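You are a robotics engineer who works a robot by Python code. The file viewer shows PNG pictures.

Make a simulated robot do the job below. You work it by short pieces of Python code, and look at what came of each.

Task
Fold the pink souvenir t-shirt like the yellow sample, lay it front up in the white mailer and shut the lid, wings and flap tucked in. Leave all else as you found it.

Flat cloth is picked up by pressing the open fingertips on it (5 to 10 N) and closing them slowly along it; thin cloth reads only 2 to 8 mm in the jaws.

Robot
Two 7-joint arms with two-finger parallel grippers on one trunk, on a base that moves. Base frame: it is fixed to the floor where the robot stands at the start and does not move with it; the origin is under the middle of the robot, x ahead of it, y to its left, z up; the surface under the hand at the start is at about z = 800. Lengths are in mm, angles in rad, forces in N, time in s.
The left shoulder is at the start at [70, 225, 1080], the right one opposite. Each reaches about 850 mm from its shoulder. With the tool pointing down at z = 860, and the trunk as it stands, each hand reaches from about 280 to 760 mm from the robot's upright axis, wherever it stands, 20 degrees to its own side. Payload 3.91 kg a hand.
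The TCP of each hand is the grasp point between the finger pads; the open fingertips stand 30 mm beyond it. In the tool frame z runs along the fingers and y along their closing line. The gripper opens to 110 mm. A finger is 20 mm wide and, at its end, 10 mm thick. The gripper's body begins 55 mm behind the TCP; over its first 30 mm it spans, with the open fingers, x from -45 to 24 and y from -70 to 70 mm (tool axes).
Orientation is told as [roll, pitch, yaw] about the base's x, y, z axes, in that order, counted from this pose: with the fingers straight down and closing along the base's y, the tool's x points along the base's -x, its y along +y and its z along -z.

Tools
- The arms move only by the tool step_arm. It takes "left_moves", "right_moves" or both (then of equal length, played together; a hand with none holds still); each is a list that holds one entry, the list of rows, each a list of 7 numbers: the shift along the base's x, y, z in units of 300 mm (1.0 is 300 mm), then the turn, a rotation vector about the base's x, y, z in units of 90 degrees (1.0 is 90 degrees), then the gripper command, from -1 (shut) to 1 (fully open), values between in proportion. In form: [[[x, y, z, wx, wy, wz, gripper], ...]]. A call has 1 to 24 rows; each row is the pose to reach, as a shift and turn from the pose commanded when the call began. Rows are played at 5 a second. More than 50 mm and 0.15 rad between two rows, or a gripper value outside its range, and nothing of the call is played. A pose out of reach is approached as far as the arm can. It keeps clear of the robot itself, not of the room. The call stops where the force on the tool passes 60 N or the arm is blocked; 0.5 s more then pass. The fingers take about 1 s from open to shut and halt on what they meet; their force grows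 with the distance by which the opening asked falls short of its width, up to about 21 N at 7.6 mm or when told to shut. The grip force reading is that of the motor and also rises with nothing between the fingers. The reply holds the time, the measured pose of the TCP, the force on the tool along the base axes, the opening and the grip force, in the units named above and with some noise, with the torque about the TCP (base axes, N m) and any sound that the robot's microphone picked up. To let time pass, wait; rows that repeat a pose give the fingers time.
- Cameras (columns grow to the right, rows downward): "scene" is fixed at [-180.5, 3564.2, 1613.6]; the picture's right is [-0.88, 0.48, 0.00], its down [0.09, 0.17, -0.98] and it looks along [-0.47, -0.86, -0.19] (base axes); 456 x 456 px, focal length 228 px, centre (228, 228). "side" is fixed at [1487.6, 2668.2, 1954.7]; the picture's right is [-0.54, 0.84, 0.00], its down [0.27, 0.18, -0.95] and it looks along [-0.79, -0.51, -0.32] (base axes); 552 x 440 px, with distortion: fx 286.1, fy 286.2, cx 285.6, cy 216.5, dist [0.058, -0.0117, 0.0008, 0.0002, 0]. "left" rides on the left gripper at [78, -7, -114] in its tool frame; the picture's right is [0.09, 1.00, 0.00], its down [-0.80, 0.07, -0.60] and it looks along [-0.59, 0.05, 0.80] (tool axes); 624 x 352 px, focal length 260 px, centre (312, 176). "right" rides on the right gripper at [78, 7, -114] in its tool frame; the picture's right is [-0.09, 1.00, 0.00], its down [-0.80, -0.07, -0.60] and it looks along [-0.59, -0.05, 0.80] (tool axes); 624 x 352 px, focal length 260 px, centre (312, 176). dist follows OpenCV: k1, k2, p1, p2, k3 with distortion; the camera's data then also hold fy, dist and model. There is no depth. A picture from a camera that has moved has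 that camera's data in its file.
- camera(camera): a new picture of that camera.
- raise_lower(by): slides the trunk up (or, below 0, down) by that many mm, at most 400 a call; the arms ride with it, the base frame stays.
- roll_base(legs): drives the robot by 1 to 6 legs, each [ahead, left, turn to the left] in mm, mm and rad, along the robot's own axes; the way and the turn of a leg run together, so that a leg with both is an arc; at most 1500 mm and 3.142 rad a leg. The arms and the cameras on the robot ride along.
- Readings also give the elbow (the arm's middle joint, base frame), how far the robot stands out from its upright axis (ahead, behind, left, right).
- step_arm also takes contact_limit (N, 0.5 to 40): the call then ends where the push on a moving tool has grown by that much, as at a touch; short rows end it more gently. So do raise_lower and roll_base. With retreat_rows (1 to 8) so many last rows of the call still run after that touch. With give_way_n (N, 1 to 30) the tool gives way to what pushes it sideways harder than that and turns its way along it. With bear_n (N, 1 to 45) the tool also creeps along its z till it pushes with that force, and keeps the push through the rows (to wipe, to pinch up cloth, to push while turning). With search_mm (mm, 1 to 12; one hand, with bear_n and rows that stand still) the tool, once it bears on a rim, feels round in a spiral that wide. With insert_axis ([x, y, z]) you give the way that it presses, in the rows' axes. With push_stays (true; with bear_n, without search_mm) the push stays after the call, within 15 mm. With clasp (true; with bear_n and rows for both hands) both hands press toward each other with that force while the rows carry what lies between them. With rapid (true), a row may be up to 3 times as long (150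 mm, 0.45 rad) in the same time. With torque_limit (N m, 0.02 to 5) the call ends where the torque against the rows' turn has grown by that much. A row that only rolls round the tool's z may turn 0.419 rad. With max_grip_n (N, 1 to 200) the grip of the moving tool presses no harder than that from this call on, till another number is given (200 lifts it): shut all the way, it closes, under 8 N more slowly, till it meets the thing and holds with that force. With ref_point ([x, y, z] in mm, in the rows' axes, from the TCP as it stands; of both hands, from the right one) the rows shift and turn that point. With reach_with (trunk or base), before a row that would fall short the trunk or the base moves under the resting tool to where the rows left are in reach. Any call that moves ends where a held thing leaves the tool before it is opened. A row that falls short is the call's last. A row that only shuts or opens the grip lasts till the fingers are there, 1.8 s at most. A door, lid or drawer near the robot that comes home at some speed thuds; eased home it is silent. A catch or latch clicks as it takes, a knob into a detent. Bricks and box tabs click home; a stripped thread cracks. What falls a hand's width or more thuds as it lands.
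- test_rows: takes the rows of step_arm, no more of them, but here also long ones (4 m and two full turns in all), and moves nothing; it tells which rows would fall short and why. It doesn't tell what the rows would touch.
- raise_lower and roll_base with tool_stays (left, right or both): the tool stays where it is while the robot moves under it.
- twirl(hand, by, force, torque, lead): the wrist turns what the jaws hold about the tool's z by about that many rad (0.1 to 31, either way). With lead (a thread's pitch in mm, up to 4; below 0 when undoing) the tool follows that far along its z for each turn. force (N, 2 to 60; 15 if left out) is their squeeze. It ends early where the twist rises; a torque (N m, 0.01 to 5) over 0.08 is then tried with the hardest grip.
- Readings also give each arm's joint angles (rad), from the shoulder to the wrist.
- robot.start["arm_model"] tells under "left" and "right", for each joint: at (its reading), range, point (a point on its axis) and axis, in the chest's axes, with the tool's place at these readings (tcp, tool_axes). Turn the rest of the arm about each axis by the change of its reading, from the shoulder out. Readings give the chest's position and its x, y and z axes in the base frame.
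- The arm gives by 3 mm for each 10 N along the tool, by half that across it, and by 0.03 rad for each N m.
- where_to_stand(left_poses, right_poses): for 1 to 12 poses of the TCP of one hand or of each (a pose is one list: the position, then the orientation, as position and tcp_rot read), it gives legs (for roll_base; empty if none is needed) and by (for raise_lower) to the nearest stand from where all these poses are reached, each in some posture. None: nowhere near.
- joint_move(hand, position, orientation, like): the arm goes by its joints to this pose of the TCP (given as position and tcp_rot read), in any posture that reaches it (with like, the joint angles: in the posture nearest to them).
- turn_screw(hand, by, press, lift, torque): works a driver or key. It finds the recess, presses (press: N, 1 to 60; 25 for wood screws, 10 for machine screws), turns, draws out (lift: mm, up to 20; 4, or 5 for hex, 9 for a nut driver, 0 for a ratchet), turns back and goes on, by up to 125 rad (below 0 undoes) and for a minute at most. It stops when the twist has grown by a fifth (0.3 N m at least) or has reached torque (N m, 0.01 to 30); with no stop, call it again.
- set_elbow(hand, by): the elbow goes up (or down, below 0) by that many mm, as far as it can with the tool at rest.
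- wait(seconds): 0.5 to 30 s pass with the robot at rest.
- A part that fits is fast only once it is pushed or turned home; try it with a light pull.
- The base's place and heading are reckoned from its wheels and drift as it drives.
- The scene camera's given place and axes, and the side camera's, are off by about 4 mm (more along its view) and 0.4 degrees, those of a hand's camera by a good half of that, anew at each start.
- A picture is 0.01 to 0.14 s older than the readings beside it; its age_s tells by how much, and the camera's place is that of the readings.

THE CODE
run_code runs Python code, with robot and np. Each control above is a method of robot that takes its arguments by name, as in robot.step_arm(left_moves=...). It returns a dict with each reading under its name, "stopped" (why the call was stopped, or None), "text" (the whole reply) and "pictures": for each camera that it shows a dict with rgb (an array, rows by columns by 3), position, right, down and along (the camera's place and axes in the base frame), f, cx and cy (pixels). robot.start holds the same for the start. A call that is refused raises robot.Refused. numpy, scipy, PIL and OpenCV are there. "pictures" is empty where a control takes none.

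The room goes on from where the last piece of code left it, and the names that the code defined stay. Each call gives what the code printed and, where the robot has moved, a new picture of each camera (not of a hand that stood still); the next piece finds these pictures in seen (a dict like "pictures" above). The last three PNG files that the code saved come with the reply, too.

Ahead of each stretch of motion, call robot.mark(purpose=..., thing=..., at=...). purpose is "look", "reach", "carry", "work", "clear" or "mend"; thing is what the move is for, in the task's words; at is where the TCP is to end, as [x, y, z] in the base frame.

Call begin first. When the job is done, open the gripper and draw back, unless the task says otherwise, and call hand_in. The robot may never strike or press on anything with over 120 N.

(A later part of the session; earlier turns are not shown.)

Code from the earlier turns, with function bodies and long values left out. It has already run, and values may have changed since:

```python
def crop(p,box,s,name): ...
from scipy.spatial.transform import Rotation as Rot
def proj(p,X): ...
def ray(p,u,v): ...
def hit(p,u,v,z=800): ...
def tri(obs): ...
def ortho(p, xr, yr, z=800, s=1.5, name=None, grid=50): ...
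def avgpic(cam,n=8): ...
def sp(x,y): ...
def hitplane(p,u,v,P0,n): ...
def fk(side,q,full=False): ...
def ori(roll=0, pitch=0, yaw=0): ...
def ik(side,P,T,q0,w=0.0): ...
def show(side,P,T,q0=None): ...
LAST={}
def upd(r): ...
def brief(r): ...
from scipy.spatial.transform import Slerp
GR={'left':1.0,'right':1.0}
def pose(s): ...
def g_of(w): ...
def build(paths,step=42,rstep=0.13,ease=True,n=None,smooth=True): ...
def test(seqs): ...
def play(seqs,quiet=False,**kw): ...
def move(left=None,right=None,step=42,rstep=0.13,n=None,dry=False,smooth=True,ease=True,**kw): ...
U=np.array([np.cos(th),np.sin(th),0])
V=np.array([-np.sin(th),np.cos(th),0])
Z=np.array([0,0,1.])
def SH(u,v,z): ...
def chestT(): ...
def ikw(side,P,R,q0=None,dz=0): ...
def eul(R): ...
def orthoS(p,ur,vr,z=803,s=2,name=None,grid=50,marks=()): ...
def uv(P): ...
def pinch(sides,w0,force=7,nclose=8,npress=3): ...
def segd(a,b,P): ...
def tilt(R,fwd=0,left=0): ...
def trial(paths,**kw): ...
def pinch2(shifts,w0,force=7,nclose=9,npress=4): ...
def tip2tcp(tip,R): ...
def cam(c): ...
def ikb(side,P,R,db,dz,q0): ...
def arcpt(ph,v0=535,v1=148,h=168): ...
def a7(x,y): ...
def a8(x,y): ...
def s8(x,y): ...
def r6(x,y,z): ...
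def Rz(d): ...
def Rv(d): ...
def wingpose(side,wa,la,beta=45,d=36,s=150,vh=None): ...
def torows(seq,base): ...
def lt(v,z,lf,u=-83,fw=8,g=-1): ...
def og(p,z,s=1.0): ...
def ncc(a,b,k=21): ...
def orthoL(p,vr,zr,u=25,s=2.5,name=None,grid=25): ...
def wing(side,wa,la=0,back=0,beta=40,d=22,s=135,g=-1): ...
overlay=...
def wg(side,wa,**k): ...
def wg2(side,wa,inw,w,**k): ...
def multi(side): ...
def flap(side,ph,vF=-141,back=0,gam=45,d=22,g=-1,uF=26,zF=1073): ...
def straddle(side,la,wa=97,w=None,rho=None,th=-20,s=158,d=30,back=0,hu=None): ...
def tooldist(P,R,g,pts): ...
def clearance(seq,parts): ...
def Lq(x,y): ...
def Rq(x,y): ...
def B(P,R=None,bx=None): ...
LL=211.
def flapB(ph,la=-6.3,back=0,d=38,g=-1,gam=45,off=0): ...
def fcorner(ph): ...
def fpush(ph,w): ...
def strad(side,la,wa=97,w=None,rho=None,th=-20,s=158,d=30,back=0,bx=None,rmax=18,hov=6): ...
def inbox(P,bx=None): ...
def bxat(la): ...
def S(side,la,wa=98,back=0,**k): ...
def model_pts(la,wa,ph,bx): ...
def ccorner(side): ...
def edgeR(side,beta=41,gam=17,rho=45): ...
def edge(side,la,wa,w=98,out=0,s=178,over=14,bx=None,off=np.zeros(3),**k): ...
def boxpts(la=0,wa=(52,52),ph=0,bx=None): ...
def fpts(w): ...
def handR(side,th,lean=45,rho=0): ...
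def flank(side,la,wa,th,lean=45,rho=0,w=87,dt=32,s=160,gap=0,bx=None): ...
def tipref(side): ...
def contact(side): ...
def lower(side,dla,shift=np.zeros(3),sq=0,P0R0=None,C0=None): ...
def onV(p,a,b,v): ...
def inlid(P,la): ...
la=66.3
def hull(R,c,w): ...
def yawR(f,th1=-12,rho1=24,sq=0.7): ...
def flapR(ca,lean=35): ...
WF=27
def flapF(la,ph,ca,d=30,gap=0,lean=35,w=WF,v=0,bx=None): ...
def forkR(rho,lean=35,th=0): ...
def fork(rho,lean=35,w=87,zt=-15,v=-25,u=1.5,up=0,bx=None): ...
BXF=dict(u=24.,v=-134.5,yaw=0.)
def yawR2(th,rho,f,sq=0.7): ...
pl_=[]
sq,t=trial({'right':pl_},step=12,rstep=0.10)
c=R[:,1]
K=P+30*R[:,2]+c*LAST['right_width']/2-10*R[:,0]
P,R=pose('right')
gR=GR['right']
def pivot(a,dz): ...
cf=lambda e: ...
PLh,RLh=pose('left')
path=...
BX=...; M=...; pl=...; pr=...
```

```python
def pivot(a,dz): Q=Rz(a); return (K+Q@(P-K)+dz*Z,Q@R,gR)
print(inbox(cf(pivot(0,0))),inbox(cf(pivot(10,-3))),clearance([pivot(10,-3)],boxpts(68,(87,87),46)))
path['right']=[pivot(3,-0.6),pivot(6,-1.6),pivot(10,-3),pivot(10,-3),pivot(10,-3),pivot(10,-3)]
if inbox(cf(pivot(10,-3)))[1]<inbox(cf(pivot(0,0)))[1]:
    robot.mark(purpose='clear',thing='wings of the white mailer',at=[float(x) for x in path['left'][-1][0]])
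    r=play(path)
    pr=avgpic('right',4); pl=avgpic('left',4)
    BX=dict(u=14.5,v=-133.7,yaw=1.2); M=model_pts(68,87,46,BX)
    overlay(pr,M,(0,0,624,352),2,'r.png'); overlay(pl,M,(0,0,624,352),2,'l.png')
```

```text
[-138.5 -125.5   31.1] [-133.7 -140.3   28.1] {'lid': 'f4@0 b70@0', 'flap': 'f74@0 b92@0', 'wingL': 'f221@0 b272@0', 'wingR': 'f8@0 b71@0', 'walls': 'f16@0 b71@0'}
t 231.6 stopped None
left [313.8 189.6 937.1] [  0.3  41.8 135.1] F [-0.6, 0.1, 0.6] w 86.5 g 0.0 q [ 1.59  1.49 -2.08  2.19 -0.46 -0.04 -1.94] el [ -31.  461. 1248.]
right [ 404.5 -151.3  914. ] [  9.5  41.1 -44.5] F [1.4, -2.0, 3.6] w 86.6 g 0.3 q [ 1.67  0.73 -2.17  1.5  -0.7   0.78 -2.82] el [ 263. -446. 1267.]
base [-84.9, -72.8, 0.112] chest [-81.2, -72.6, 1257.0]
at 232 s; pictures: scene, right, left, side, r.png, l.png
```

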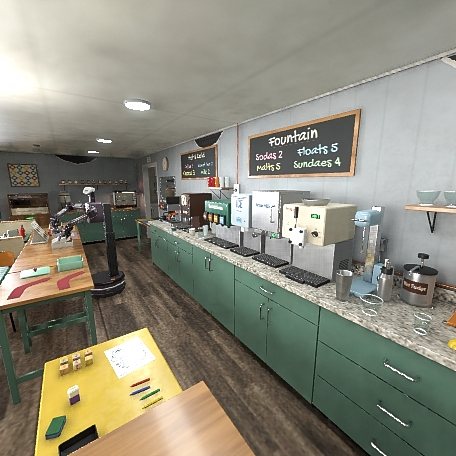

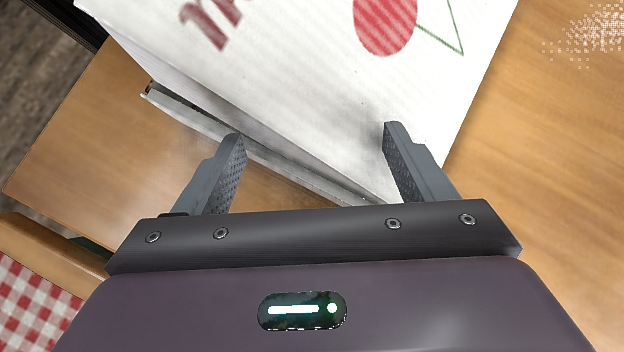

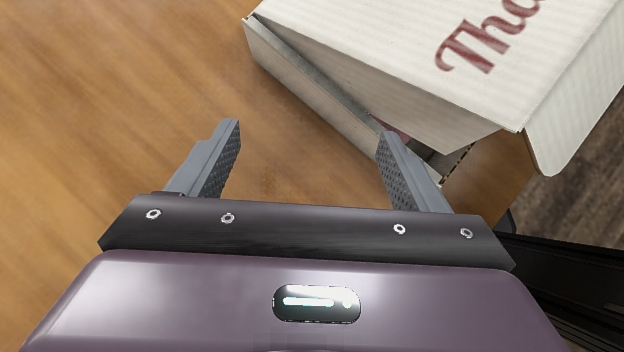

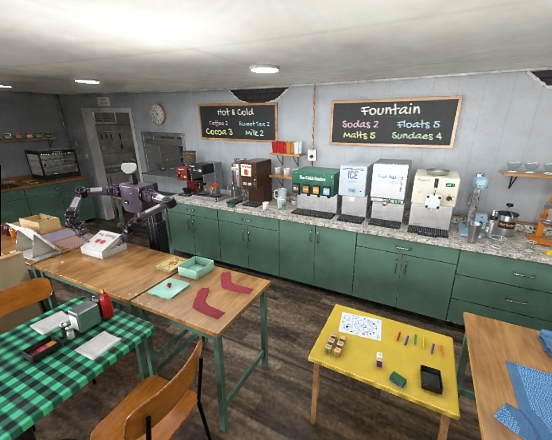

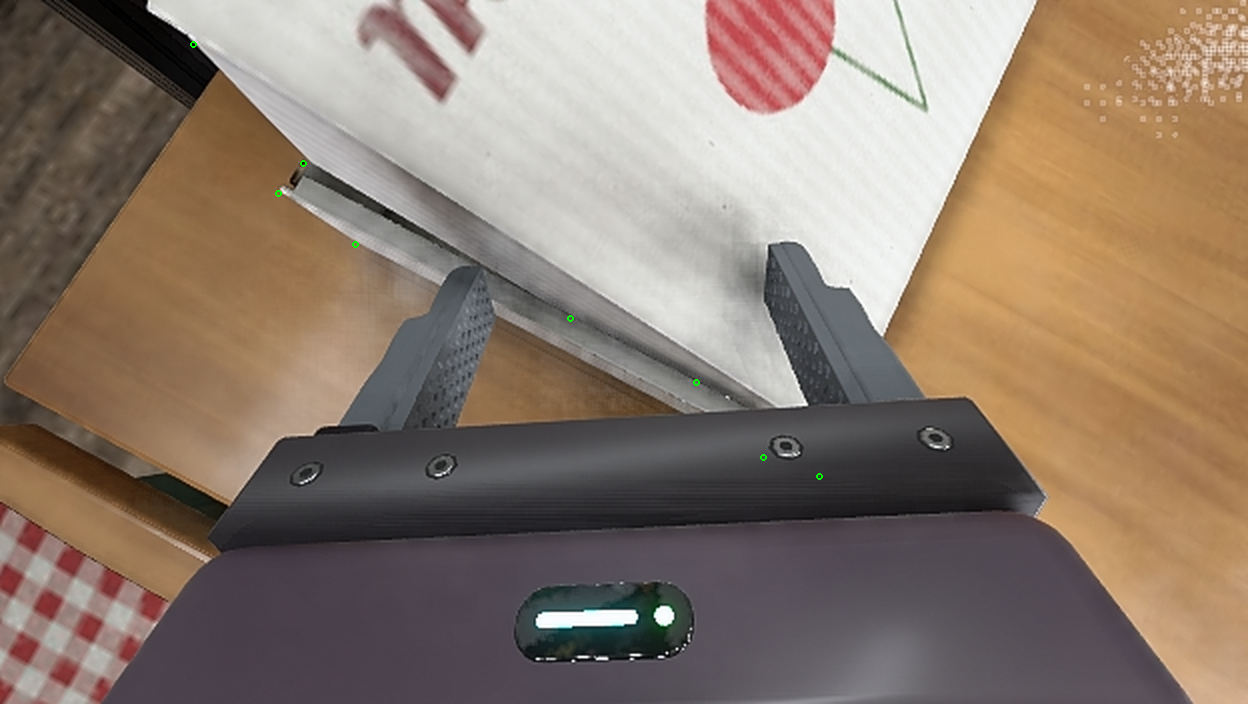

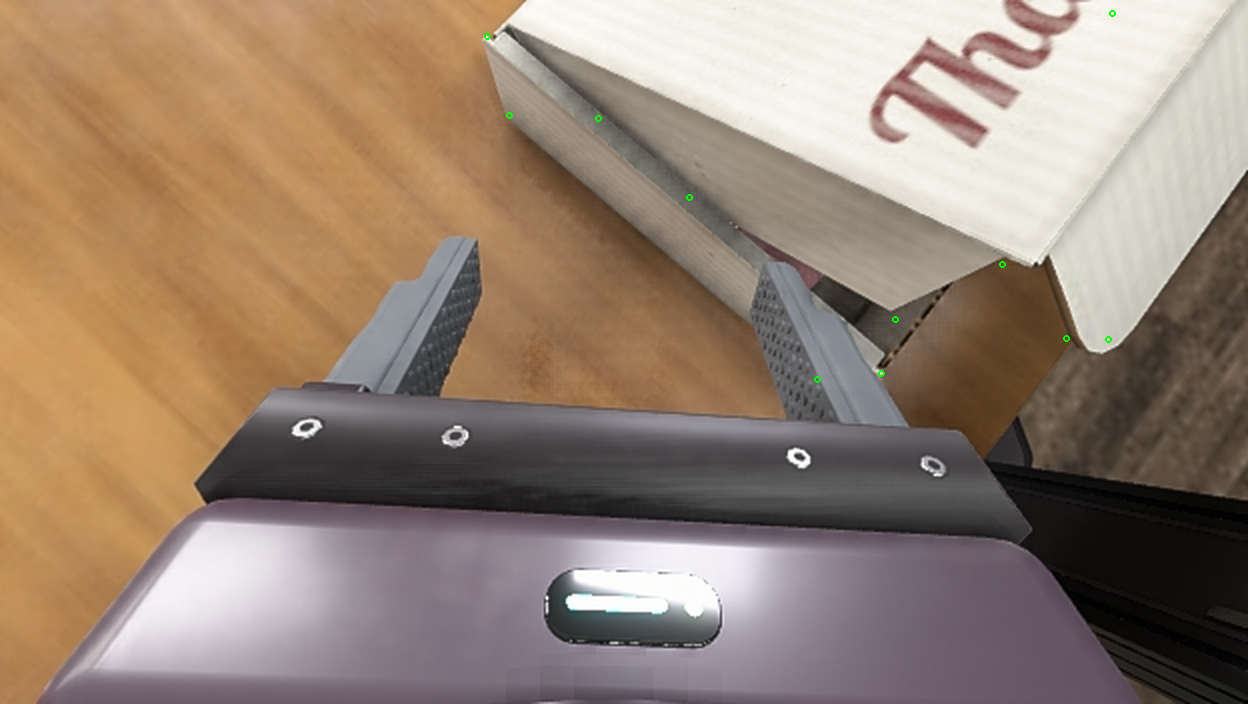

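```python
tgtL=flapF(66.5,46,33,gap=25,lean=24)
robot.mark(purpose='reach',thing='front flap of the white mailer',at=[float(x) for x in tgtL[0]])
r=upd(robot.roll_base(legs=[[-65,0,0]],tool_stays='right')); brief(r); print(r['text'][:300])
pr=avgpic('right',4); pl=avgpic('left',4)
M=model_pts(66.5,87,46,BX)
overlay(pr,M,(0,0,624,352),2,'r.png'); overlay(pl,M,(0,0,624,352),2,'l.png')
```

```text
t 233.7 stopped None
left [251.1 183.1 935.5] [  0.4  41.8 135.2] F [0.6, 0.2, 1.4] w 86.5 g 0.1 q [ 1.59  1.49 -2.08  2.19 -0.46 -0.04 -1.94] el [ -98.  450. 1251.]
right [ 404.4 -151.5  912.3] [  9.5  41.4 -44.2] F [-2.1, 0.6, 4.0] w 86.5 g 0.2 q [ 1.63  0.53 -2.21  1.18 -0.7   0.97 -2.86] el [ 231. -404. 1260.]
base [-150.9, -79.0, 0.112] chest [-142.8, -78.2, 1257.8]
clock: 233.7
left_position: [251.1, 183.1, 935.5]
left_tcp_rot: [0.007, 0.73, 2.359]
left_contact_force: [0.6, 0.2, 1.4]
left_moment: [-0.01, -0.02, -0.02]
left_width: 86.5
left_gripper_force: 0.1
left_joint angles: [1.593, 1.492, -2.077, 2.194, -0.463, -0.037, -1.941]
left_elbow: [-98.1, 449.5, 125
at 234 s; pictures: scene, left, side, r.png, l.png
```

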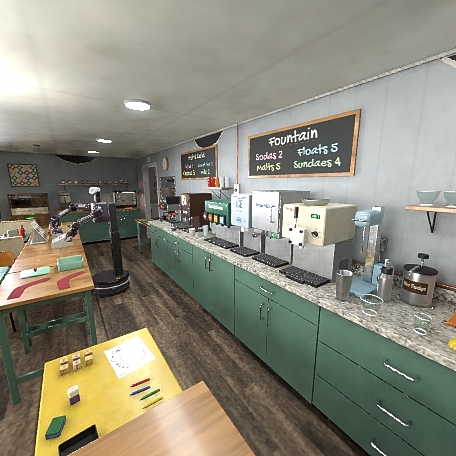

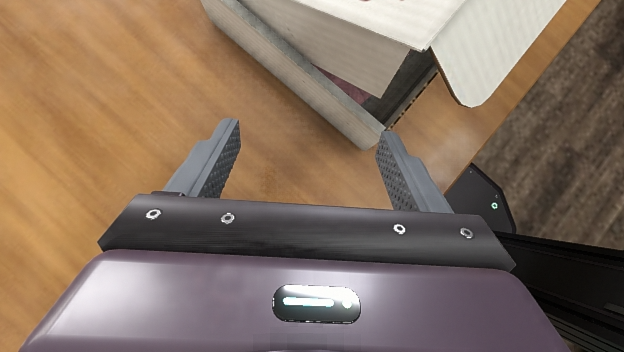

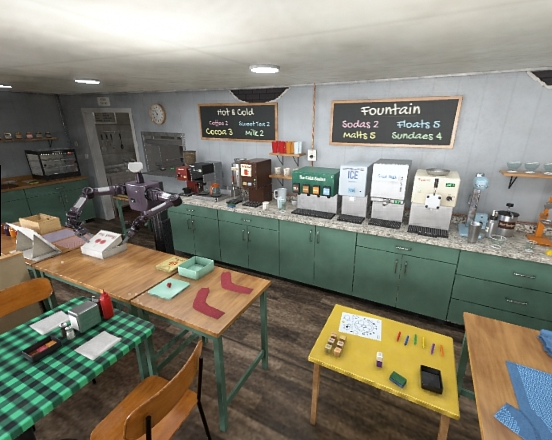

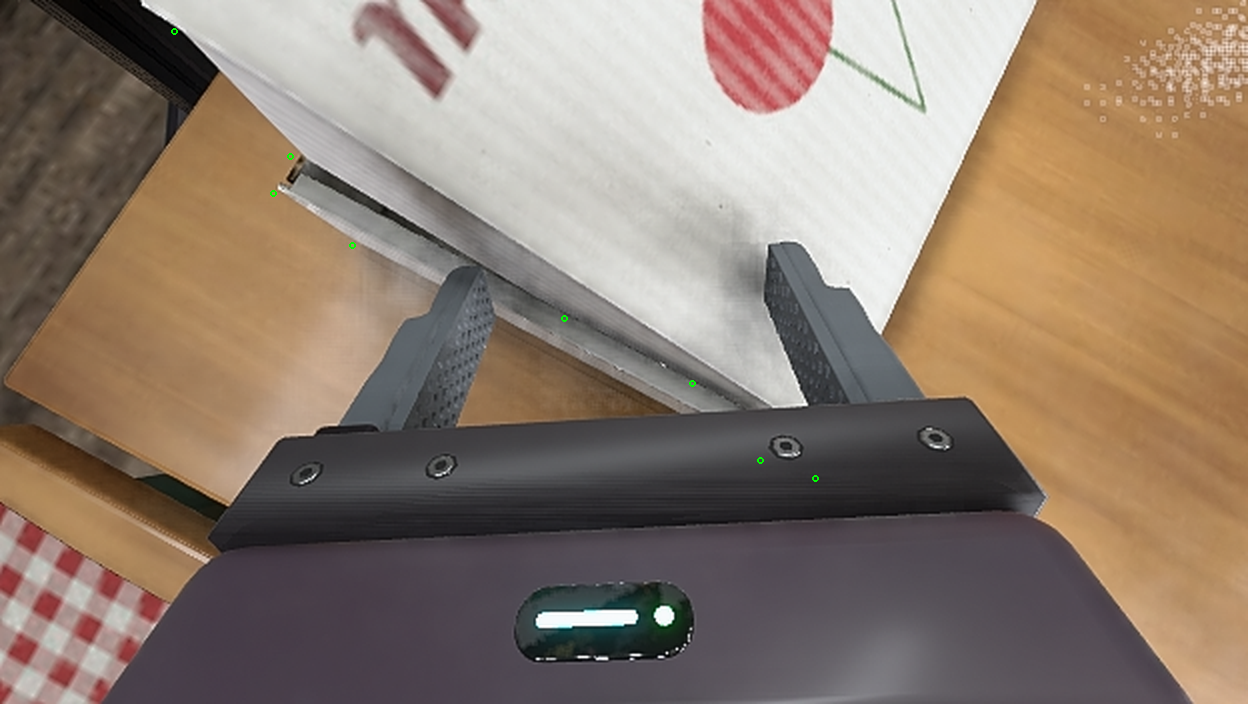

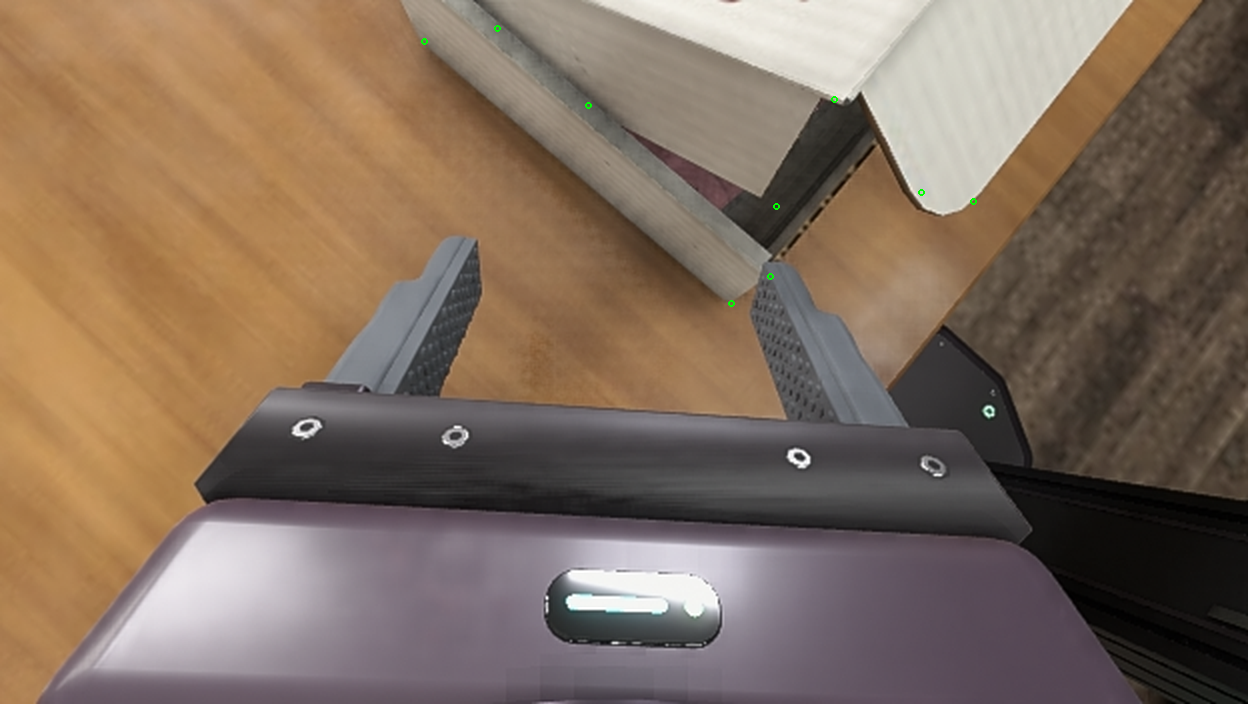

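```python
pl_a=pl
PLh,RLh=pose('left'); LNF=24
pre=flapF(66.3,46,33,gap=26,lean=LNF)
Rmid=Slerp([0,1],Rot.from_matrix([RLh,pre[1]]))
via1=(B(np.zeros(3))-225*U+150*V+128*Z,Rmid(0.35).as_matrix(),g_of(60))
via2=(B(np.zeros(3))-255*U+70*V+130*Z,Rmid(0.75).as_matrix(),g_of(WF))
sq,t=trial({'left':[via1,via2,pre]},step=35); print(len(sq['left']),t,inbox(PLh),inbox(pre[0]))
cl=clearance(sq['left'],boxpts(66.3,(87,87),46)); print(cl)
ok=all(min(float(x[1:].split('@')[0]) for x in v.split())>10 for v in cl.values())
if 'short' not in t and ok:
    r=play(sq)
    pl=avgpic('left',4); overlay(pl,M,(0,0,624,352),2,'l.png')
    crop(avgpic('side',8),(40,180,180,280),9,'c.png')
```

```text
9 every row is in reach [-192.1  215.    73.5] [-259.7    3.5  119.7]
{'lid': 'f26@3 b99@8', 'flap': 'f23@8 b87@8', 'wingL': 'f28@3 b103@5', 'wingR': 'f125@8 b189@8', 'walls': 'f60@0 b142@0'}
t 236.2 stopped None
left [215.1 -35.8 982.5] [-35.4  19.8  84. ] F [0.5, -0.4, 0.3] w 27.2 g 0.0 q [ 1.67  0.58 -1.92  2.4  -0.9  -0.77 -1.66] el [ 140.  330. 1274.]
right [ 404.2 -152.2  913.4] [  9.6  41.4 -44.2] F [0.5, 1.6, 1.8] w 86.8 g 0.8 q [ 1.64  0.53 -2.21  1.18 -0.7   0.96 -2.86] el [ 228. -407. 1259.]
base [-150.9, -79.0, 0.112] chest [-142.0, -79.1, 1258.0]
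at 236 s; pictures: scene, left, side, l.png, c.png
```

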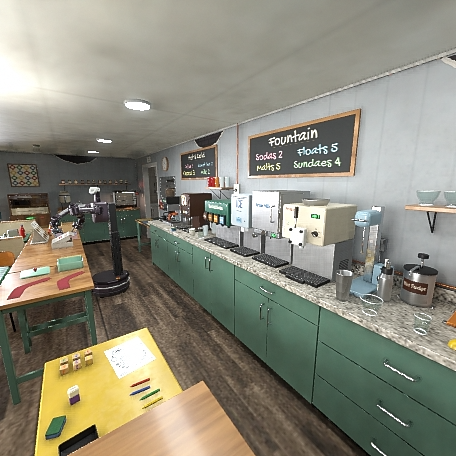

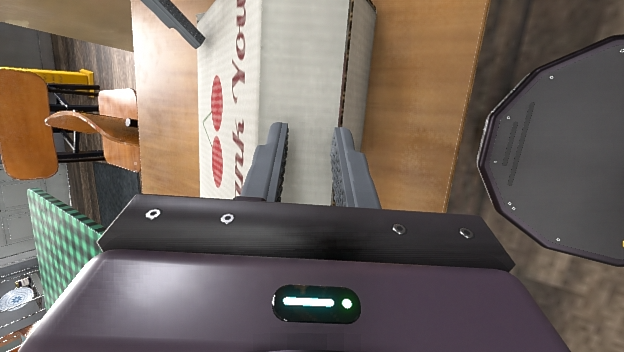

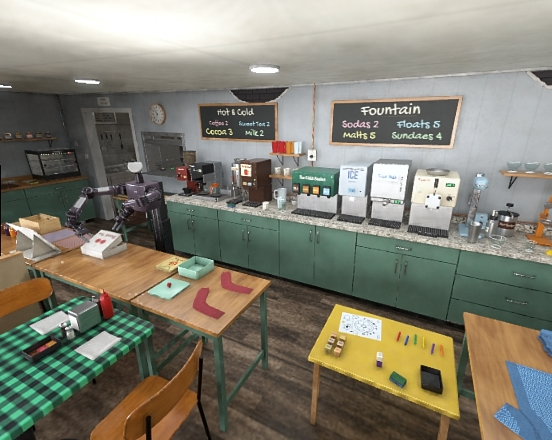

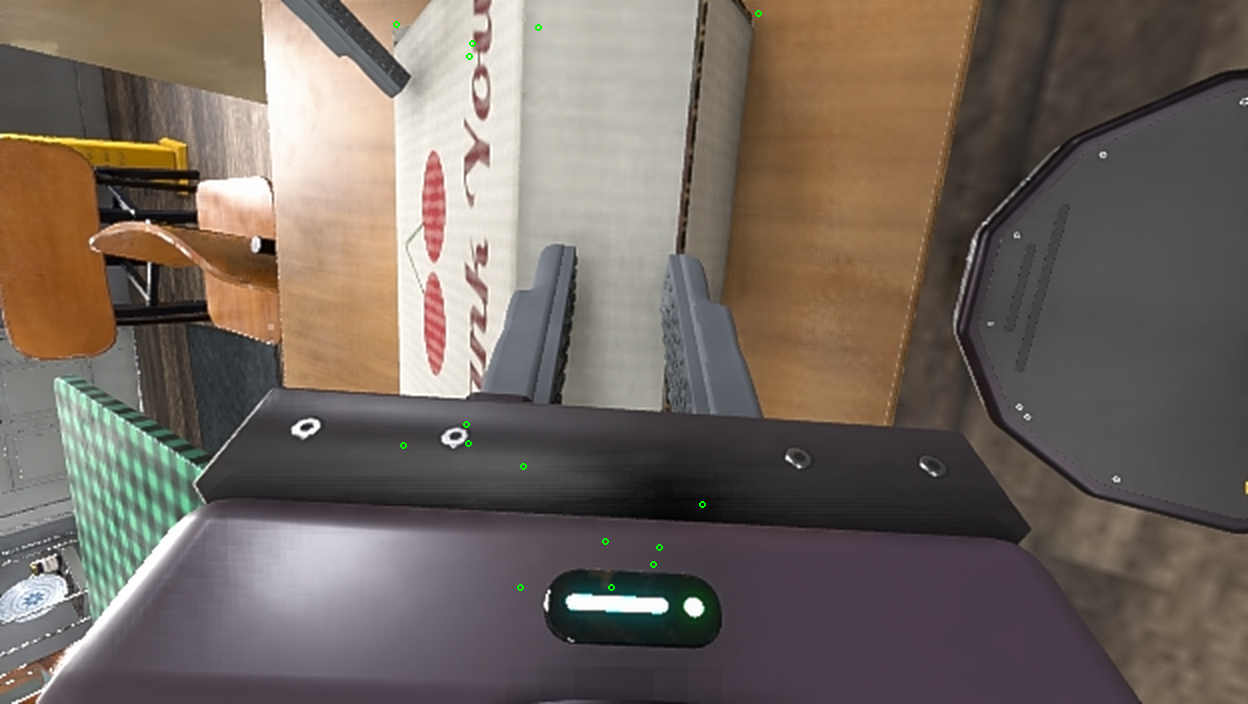

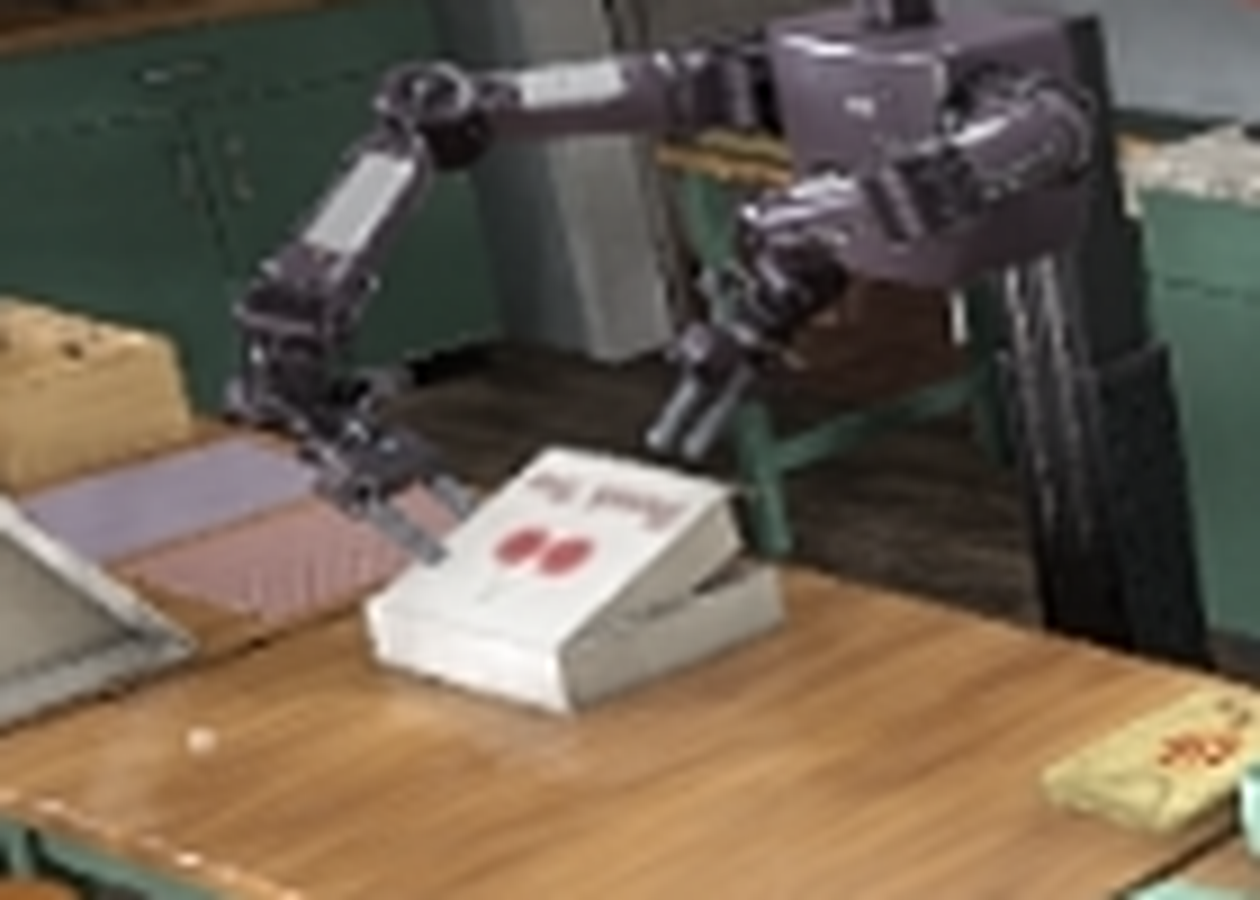

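```python
def plane(p,a,b): n=np.cross(ray(p,a[0]/2,a[1]/2),ray(p,b[0]/2,b[1]/2)); n/=np.linalg.norm(n); return n,n@p['position']
def lineat(pls,v):
    ax=Rz(BX['yaw'])@V; A_=np.array([p[0] for p in pls]+[ax]); b_=np.array([p[1] for p in pls]+[ax@B(v*V)])
    return np.linalg.lstsq(A_,b_,rcond=None)[0]
cre=[plane(pl,(523,5),(516,270)),plane(pl_a,(849,99),(932,1))]
fe=[plane(pl,(698,5),(677,250)),plane(pl_a,(975,202),(1131,1))]
for v in (100,0,-50): print(v,'crease',inbox(lineat(cre,v)),'edge',inbox(lineat(fe,v)))
# single view + v-parallel constraint: use the lengths
def inters(pn,c,r):
    out=[]
    for a in np.radians(np.arange(-90,90,0.05)):
        X=c+Rz(BX['yaw'])@(-np.cos(a)*U+np.sin(a)*Z)*r; out.append((abs(pn[0]@X-pn[1]),np.degrees(a),X))
    return min(out,key=lambda t:t[0])
_,o,Xc=inters(cre[0],B(2*Z),212.5); print('open angle from this view',o,inbox(Xc))
print('front wall bottom',inbox(hit(pl,752/2,22/2,800)),inbox(hit(pl,725/2,300/2,800)))
crop(pl,(230,0,400,210),5,'l.png'); crop(pl_a,(380,0,600,150),5,'r.png')
```

```text
100 crease [-196.   100.    95.2] edge [-245.7  100.    65. ]
0 crease [-195.3   -0.    94.9] edge [-244.6    0.    64.6]
-50 crease [-195.   -50.    94.8] edge [-244.1  -50.    64.5]
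open angle from this view 25.04999999999346 [-192.5   -0.    92. ]
front wall bottom [-216.7 -141.1  -62. ] [-219.5   10.3  -62. ]
at 236 s; pictures: l.png, r.png
```

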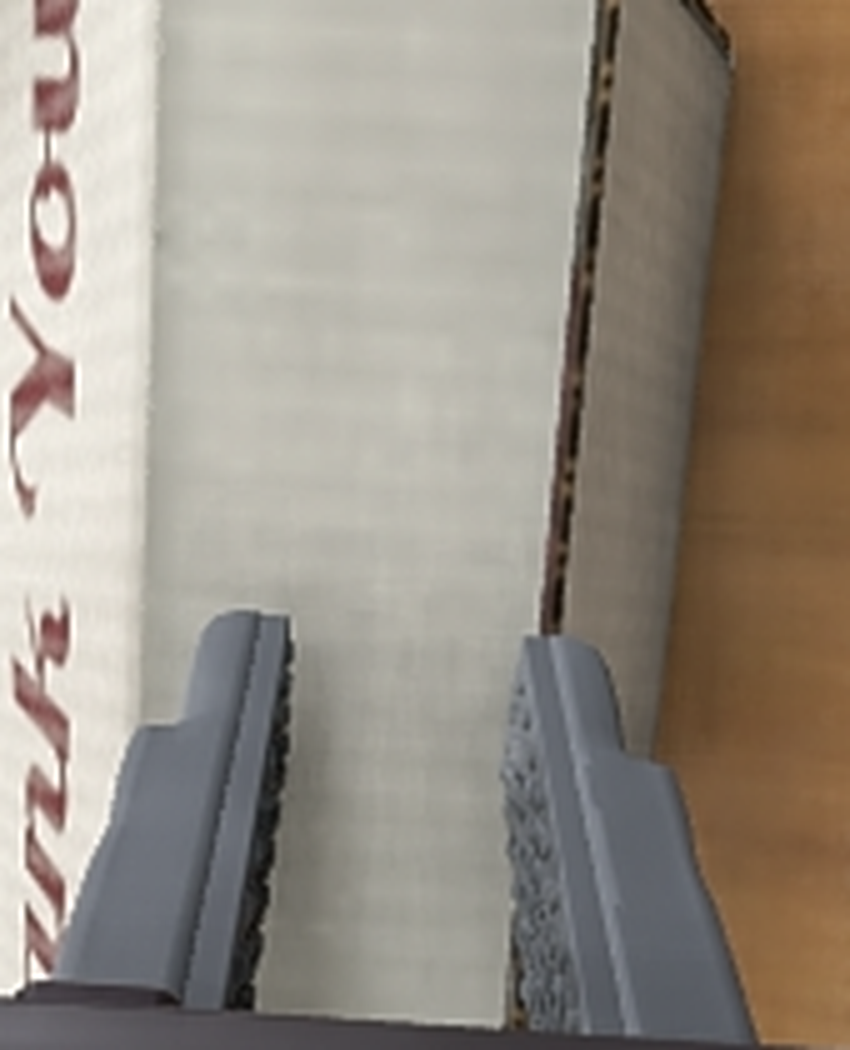

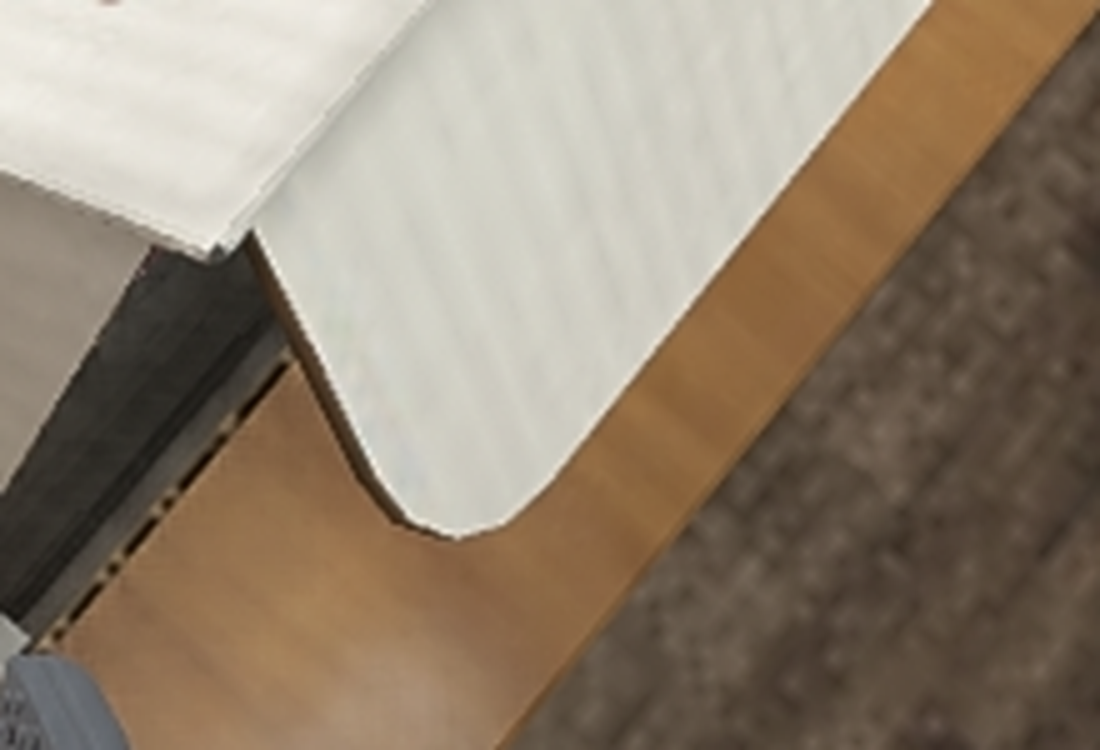

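```python
_,inc,Xe=inters(fe[0],Xc,57.5); print('edge by length',inbox(Xe),'incl',-inc)
best=[]
for l in np.arange(63,68,0.1):
  for ph in np.arange(44,64,0.25):
    Cc=B(2*Z+Rv(-l)@(LL*Z)+Rv(-l-ph/2)@U*1.7); Ce=B(2*Z+Rv(-l)@(LL*Z)+Rv(-l-ph)@(57*Z+1.5*U))
    best.append((sum((n@X-d)**2 for X,pp in ((Cc,cre),(Ce,fe)) for n,d in pp),l,ph,[round(n@X-d,1) for X,pp in ((Cc,cre),(Ce,fe)) for n,d in pp]))
b=min(best); print(b); laF,phF=b[1],b[2]
land=flapF(laF+0.5,phF,44,d=33,lean=LNF); zz=land[1][:,2]; zz=zz-(zz@V)*V; zz/=np.linalg.norm(zz)
BXF=dict(u=25.,v=-134.5,yaw=0.6)
PR,RR=pose('right')
f0=fork(-55,35,zt=-13,v=3,bx=BXF); f1=fork(-55,35,zt=-13,v=-8,up=26,bx=BXF)
sl=Slerp([0,1],Rot.from_matrix([RR,f0[1]]))
v1=(PR+22*Z-6*V,sl(0.12).as_matrix(),gR); v2=(PR+34*Z+45*U+25*V,sl(0.62).as_matrix(),gR)
sqR,t=trial({'right':[v1,v2,f1,f0]},step=25,rstep=0.13); print(len(sqR['right']),t)
parts=boxpts(laF,(87,87),phF)
for e in sqR['right']: print(inbox(e[0]),{k:v.replace('@0','') for k,v in clearance([e],parts).items() if k in('lid','walls','wingR')})
sqL=build({'left':[(land[0]-16*zz,land[1],land[2]),land]},step=8,rstep=0.08); print(len(sqL['left']),clearance(sqL['left'][:-1],parts))
```

```text
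edge by length [-244.5   -0.    67.4] incl 25.300000000003678
(np.float64(9.319937230639038), np.float64(65.90000000000003), np.float64(50.0), [np.float64(-1.4), np.float64(-2.7), np.float64(0.1), np.float64(-0.1)])
15 every row is in reach
[ -87.4 -141.4   61. ] {'lid': 'f10 b72', 'wingR': 'f5 b74', 'walls': 'f28 b82'}
[ -87.2 -144.4   73.8] {'lid': 'f6 b80', 'wingR': 'f3 b81', 'walls': 'f43 b93'}
[ -83.6 -143.2   77.6] {'lid': 'f-1 b81', 'wingR': 'f-0 b82', 'walls': 'f49 b97'}
[ -76.3 -140.1   80.6] {'lid': 'f0 b81', 'wingR': 'f1 b83', 'walls': 'f48 b99'}
[ -66.9 -135.3   82.8] {'lid': 'f5 b81', 'wingR': 'f8 b82', 'walls': 'f47 b100'}
[ -56.7 -128.9   84.4] {'lid': 'f13 b78', 'wingR': 'f23 b79', 'walls': 'f46 b101'}
[ -47.4 -121.2   85.2] {'lid': 'f21 b74', 'wingR': 'f38 b75', 'walls': 'f44 b99'}
[ -40.  -111.6   85.3] {'lid': 'f27 b70', 'wingR': 'f40 b71', 'walls': 'f44 b96'}
[-31.4 -90.5  83.7] {'lid': 'f33 b71', 'wingR': 'f48 b73', 'walls': 'f51 b86'}
[-23.8 -67.3  81. ] {'lid': 'f32 b72', 'wingR': 'f60 b74', 'walls': 'f62 b76'}
[-17.  -44.   77.3] {'lid': 'f29 b67', 'wingR': 'f72 b69', 'walls': 'f75 b71'}
[-10.9 -20.8  72.3] {'lid': 'f26 b62', 'wingR': 'f85 b64', 'walls': 'f88 b68'}
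[-5.7  1.9 64.7] {'lid': 'f19 b54', 'wingR': 'f95 b65', 'walls': 'f98 b70'}
[-4.2 15.3 47.1] {'lid': 'f12 b38', 'wingR': 'f95 b60', 'walls': 'f80 b66'}
[-4.6 18.8 35.3] {'lid': 'f9 b27', 'wingR': 'f91 b56', 'walls': 'f70 b62'}
7 {'lid': 'f30@5 b81@5', 'flap': 'f5@5 b61@5', 'wingL': 'f130@5 b107@5', 'wingR': 'f120@5 b177@5', 'walls': 'f59@5 b122@5'}
at 236 s; pictures: scene, side
```

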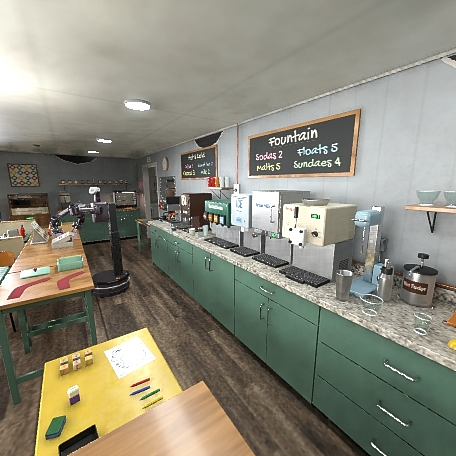

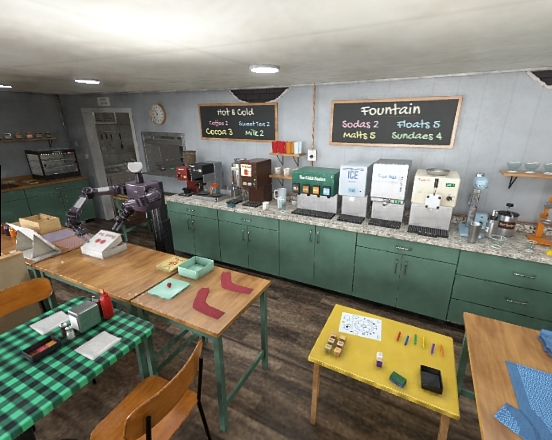

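```python
LL=213.0; best=[]
for l in np.arange(63,68,0.1):
  for ph in np.arange(44,64,0.25):
    Cc=B(2*Z+Rv(-l)@(LL*Z)+Rv(-l-ph/2)@U*1.7); Ce=B(2*Z+Rv(-l)@(LL*Z)+Rv(-l-ph)@(57*Z+1.5*U))
    best.append((sum((n@X-d)**2 for X,pp in ((Cc,cre),(Ce,fe)) for n,d in pp),l,ph))
b=min(best); print(b); laF,phF=b[1],b[2]
land=flapF(laF+0.5,phF,42,d=33,lean=LNF); zz=land[1][:,2]; zz=zz-(zz@V)*V; zz/=np.linalg.norm(zz)
parts=boxpts(laF,(87,87),phF)
v1=(PR+26*Z-14*V+6*U,sl(0.05).as_matrix(),gR); v2=(PR+44*Z+45*U+5*V,sl(0.45).as_matrix(),gR)
sqR,t=trial({'right':[v1,v2,f1,f0]},step=27,rstep=0.135); print(len(sqR['right']),t)
cl=[min(tooldist(*e,parts[k])[0] for k in ('lid','wingR','walls')) for e in sqR['right']]; print(np.round(cl))
sqL=build({'left':[(land[0]-16*zz,land[1],land[2]),land]},step=8,rstep=0.08)
if 'short' not in t and min(cl[1:])>6:
    robot.mark(purpose='reach',thing='front flap of the white mailer',at=[float(x) for x in land[0]])
    r=play(sqL)
    pl=avgpic('left',4); crop(pl,(200,0,420,210),5,'l.png')
    crop(avgpic('right',3),(0,0,624,352),2,'r.png')
```

```text
(np.float64(2.863058695055979), np.float64(65.50000000000003), np.float64(53.0))
15 every row is in reach
[ 9. 15. 15. 17. 19. 25. 30. 35. 38. 39. 35. 28. 20. 12.  9.]
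t 237.7 stopped None
left [215.1 -36.3 950.4] [-44.6  18.   81.6] F [-1.5, 0.0, 1.3] w 26.8 g 0.0 q [ 1.66  0.52 -2.19  2.37 -0.48 -1.05 -1.97] el [ 145.  320. 1270.]
right [ 404.  -152.2  913.6] [  9.7  41.4 -44.2] F [0.8, -0.5, 1.7] w 86.8 g 0.0 q [ 1.64  0.53 -2.21  1.18 -0.7   0.96 -2.86] el [ 228. -407. 1259.]
base [-150.9, -78.9, 0.112] chest [-143.2, -78.1, 1257.1]
at 238 s; pictures: scene, left, side, l.png, r.png
```

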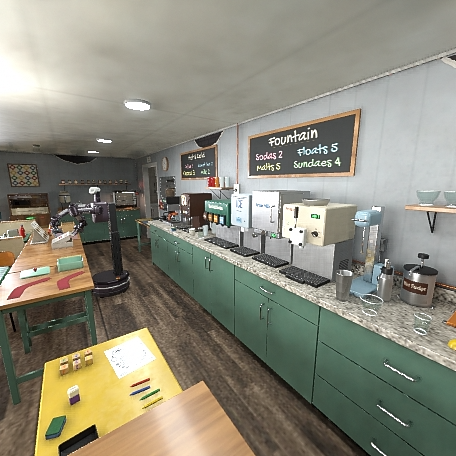

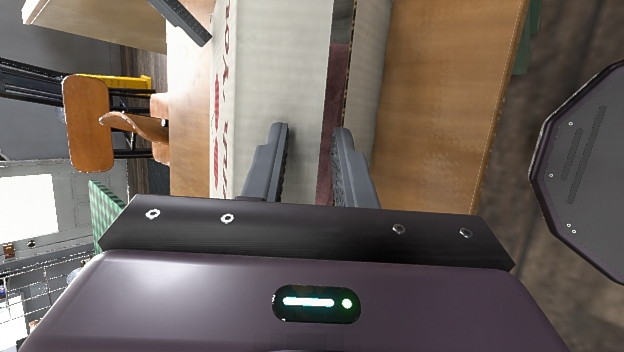

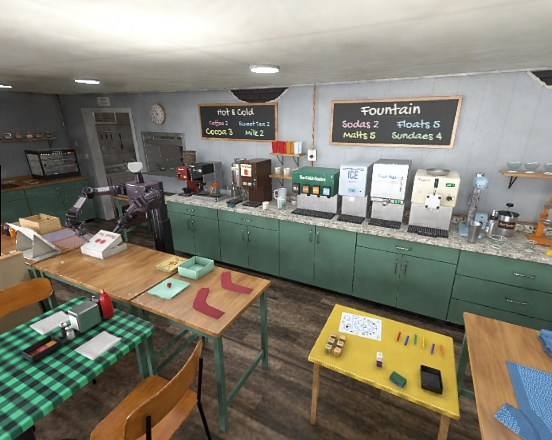

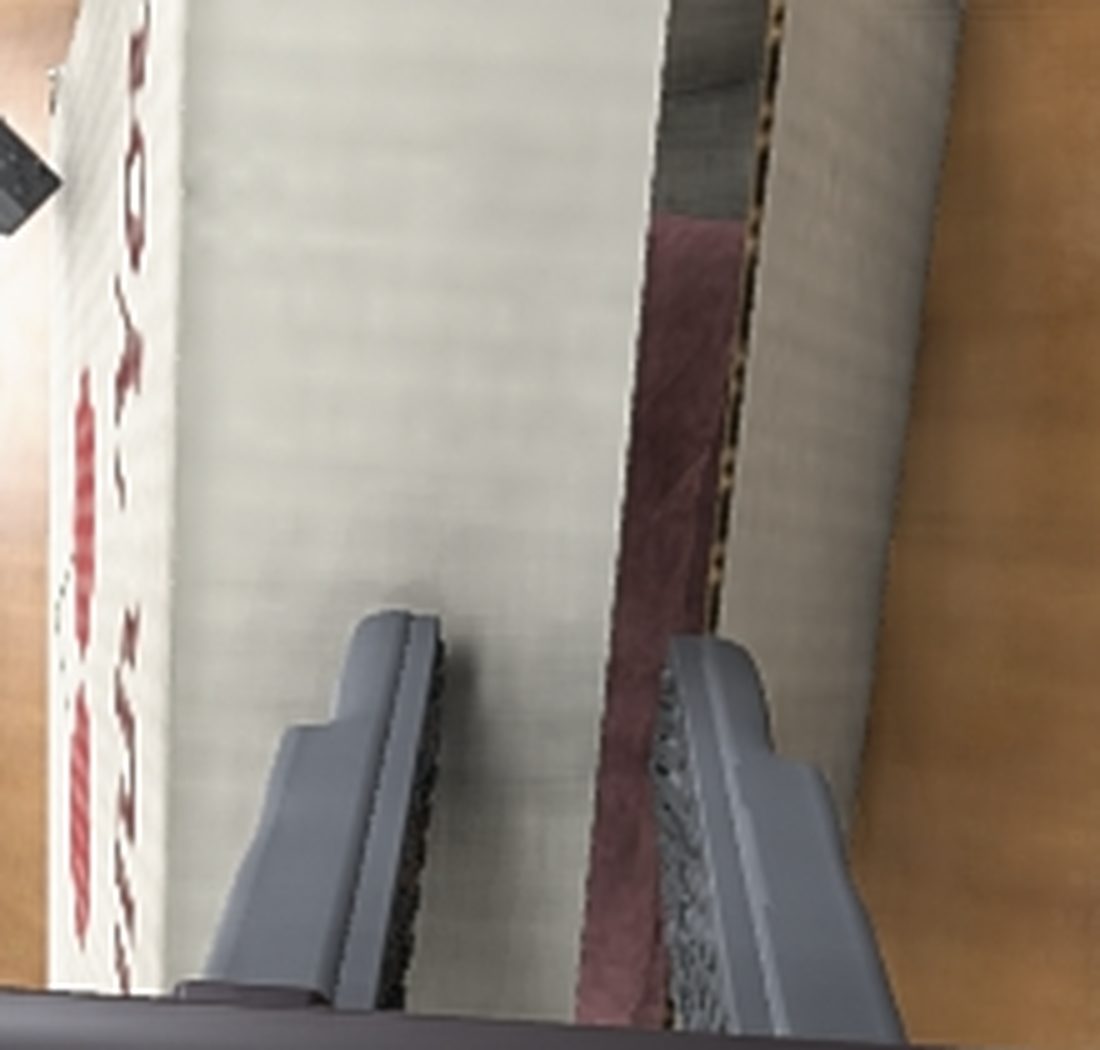

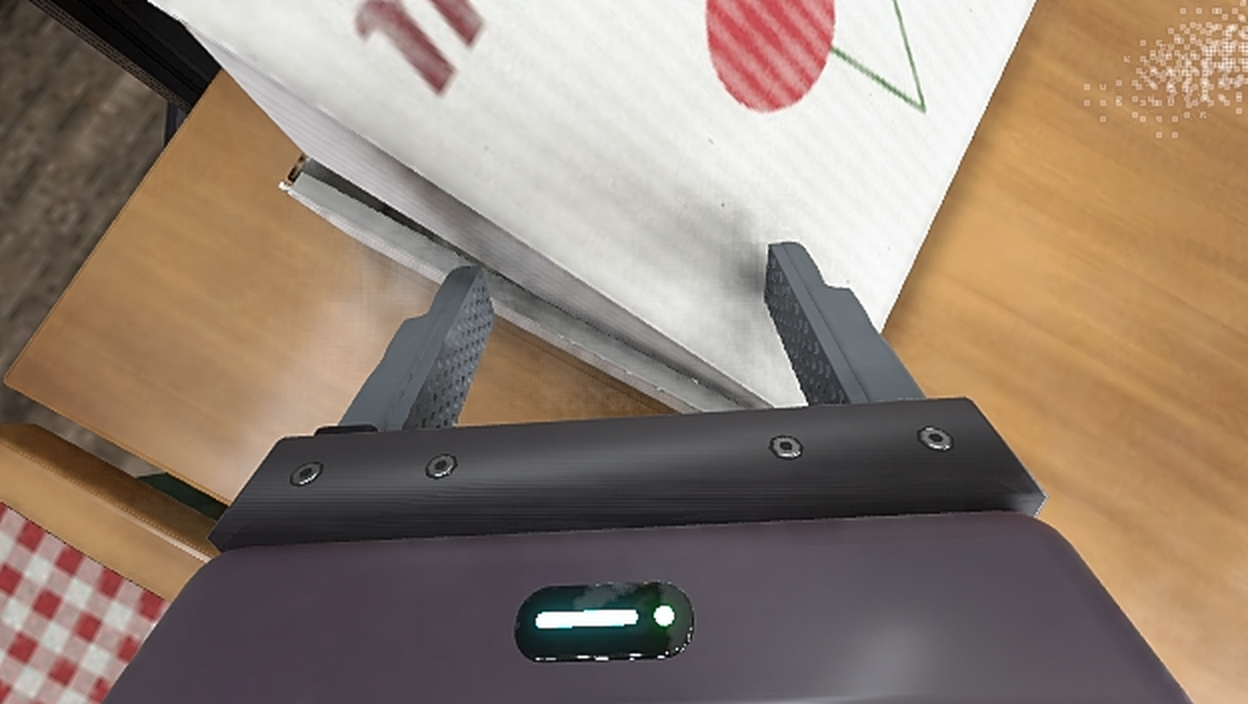

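```python
def px(a,b,x0=200,y0=0,s=5): return ((x0+a/s)*2,(y0+b/s)*2)
cre3=cre+[plane(pl,px(185,2),px(164,985))]; fe3=fe+[plane(pl,px(668,2),px(575,1020))]
for nm,pp in (('crease',cre3),('edge',fe3)):
    X=lineat(pp,0); print(nm,inbox(X),[round(n@X-d,1) for n,d in pp],'near two views',inbox(lineat([pp[0],pp[2]],0)))
wl=plane(pl,px(778,2),px(712,625)); print('wall top',inbox(lineat([wl,(Z,864)],0)),inbox(lineat([wl,(Z,864)],-100)))
def tipsL():
    P,R=pose('left'); x,y,z=R.T; c=-y; w=LAST['left_width']
    return [P+30*z-9.5*x+c*k for k in (w/2,-w/2)]
print('rear, front pad corners',[inbox(t) for t in tipsL()])
```

```text
crease [-195.3    0.    94.6] [np.float64(-0.1), np.float64(-0.0), np.float64(0.1)] near two views [-194.4    0.    93.9]
edge [-244.5   -0.    65.5] [np.float64(0.5), np.float64(0.1), np.float64(-0.4)] near two views [-246.9    0.    69.4]
wall top [-216.8   -0.     2. ] [-216.5 -100.     2. ]
rear, front pad corners [array([-227.4,   -0.8,   74.1]), array([-247.3,   -1. ,   56.2])]
at 238 s; pictures: none, as the robot has not moved
```

```python
robot.mark(purpose='reach',thing='back wall of the white mailer',at=[float(x) for x in f0[0]])
r=play(sqR)
pl=avgpic('left',4); crop(pl,(150,0,420,210),4.5,'l.png')
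pr=avgpic('right',3); overlay(pr,model_pts(laF,87,phF,BX),(0,0,624,352),2,'r.png')
crop(avgpic('side',8),(40,180,180,280),9,'c.png')
```

```text
t 241.3 stopped None
left [216.2 -36.1 951.2] [-44.7  18.   81.5] F [-0.5, -0.2, -0.3] w 27.4 g 0.1 q [ 1.66  0.52 -2.19  2.37 -0.48 -1.05 -1.97] el [ 145.  320. 1270.]
right [466.1  16.9 900. ] [ -30.    19.1 -142.7] F [0.4, -0.1, -0.5] w 86.5 g 0.1 q [ 1.39  0.16 -1.74  0.79 -0.9   0.49 -1.44] el [ 243. -289. 1200.]
base [-150.8, -78.9, 0.112] chest [-142.1, -79.6, 1258.1]
at 241 s; pictures: scene, right, side, l.png, r.png, c.png
```

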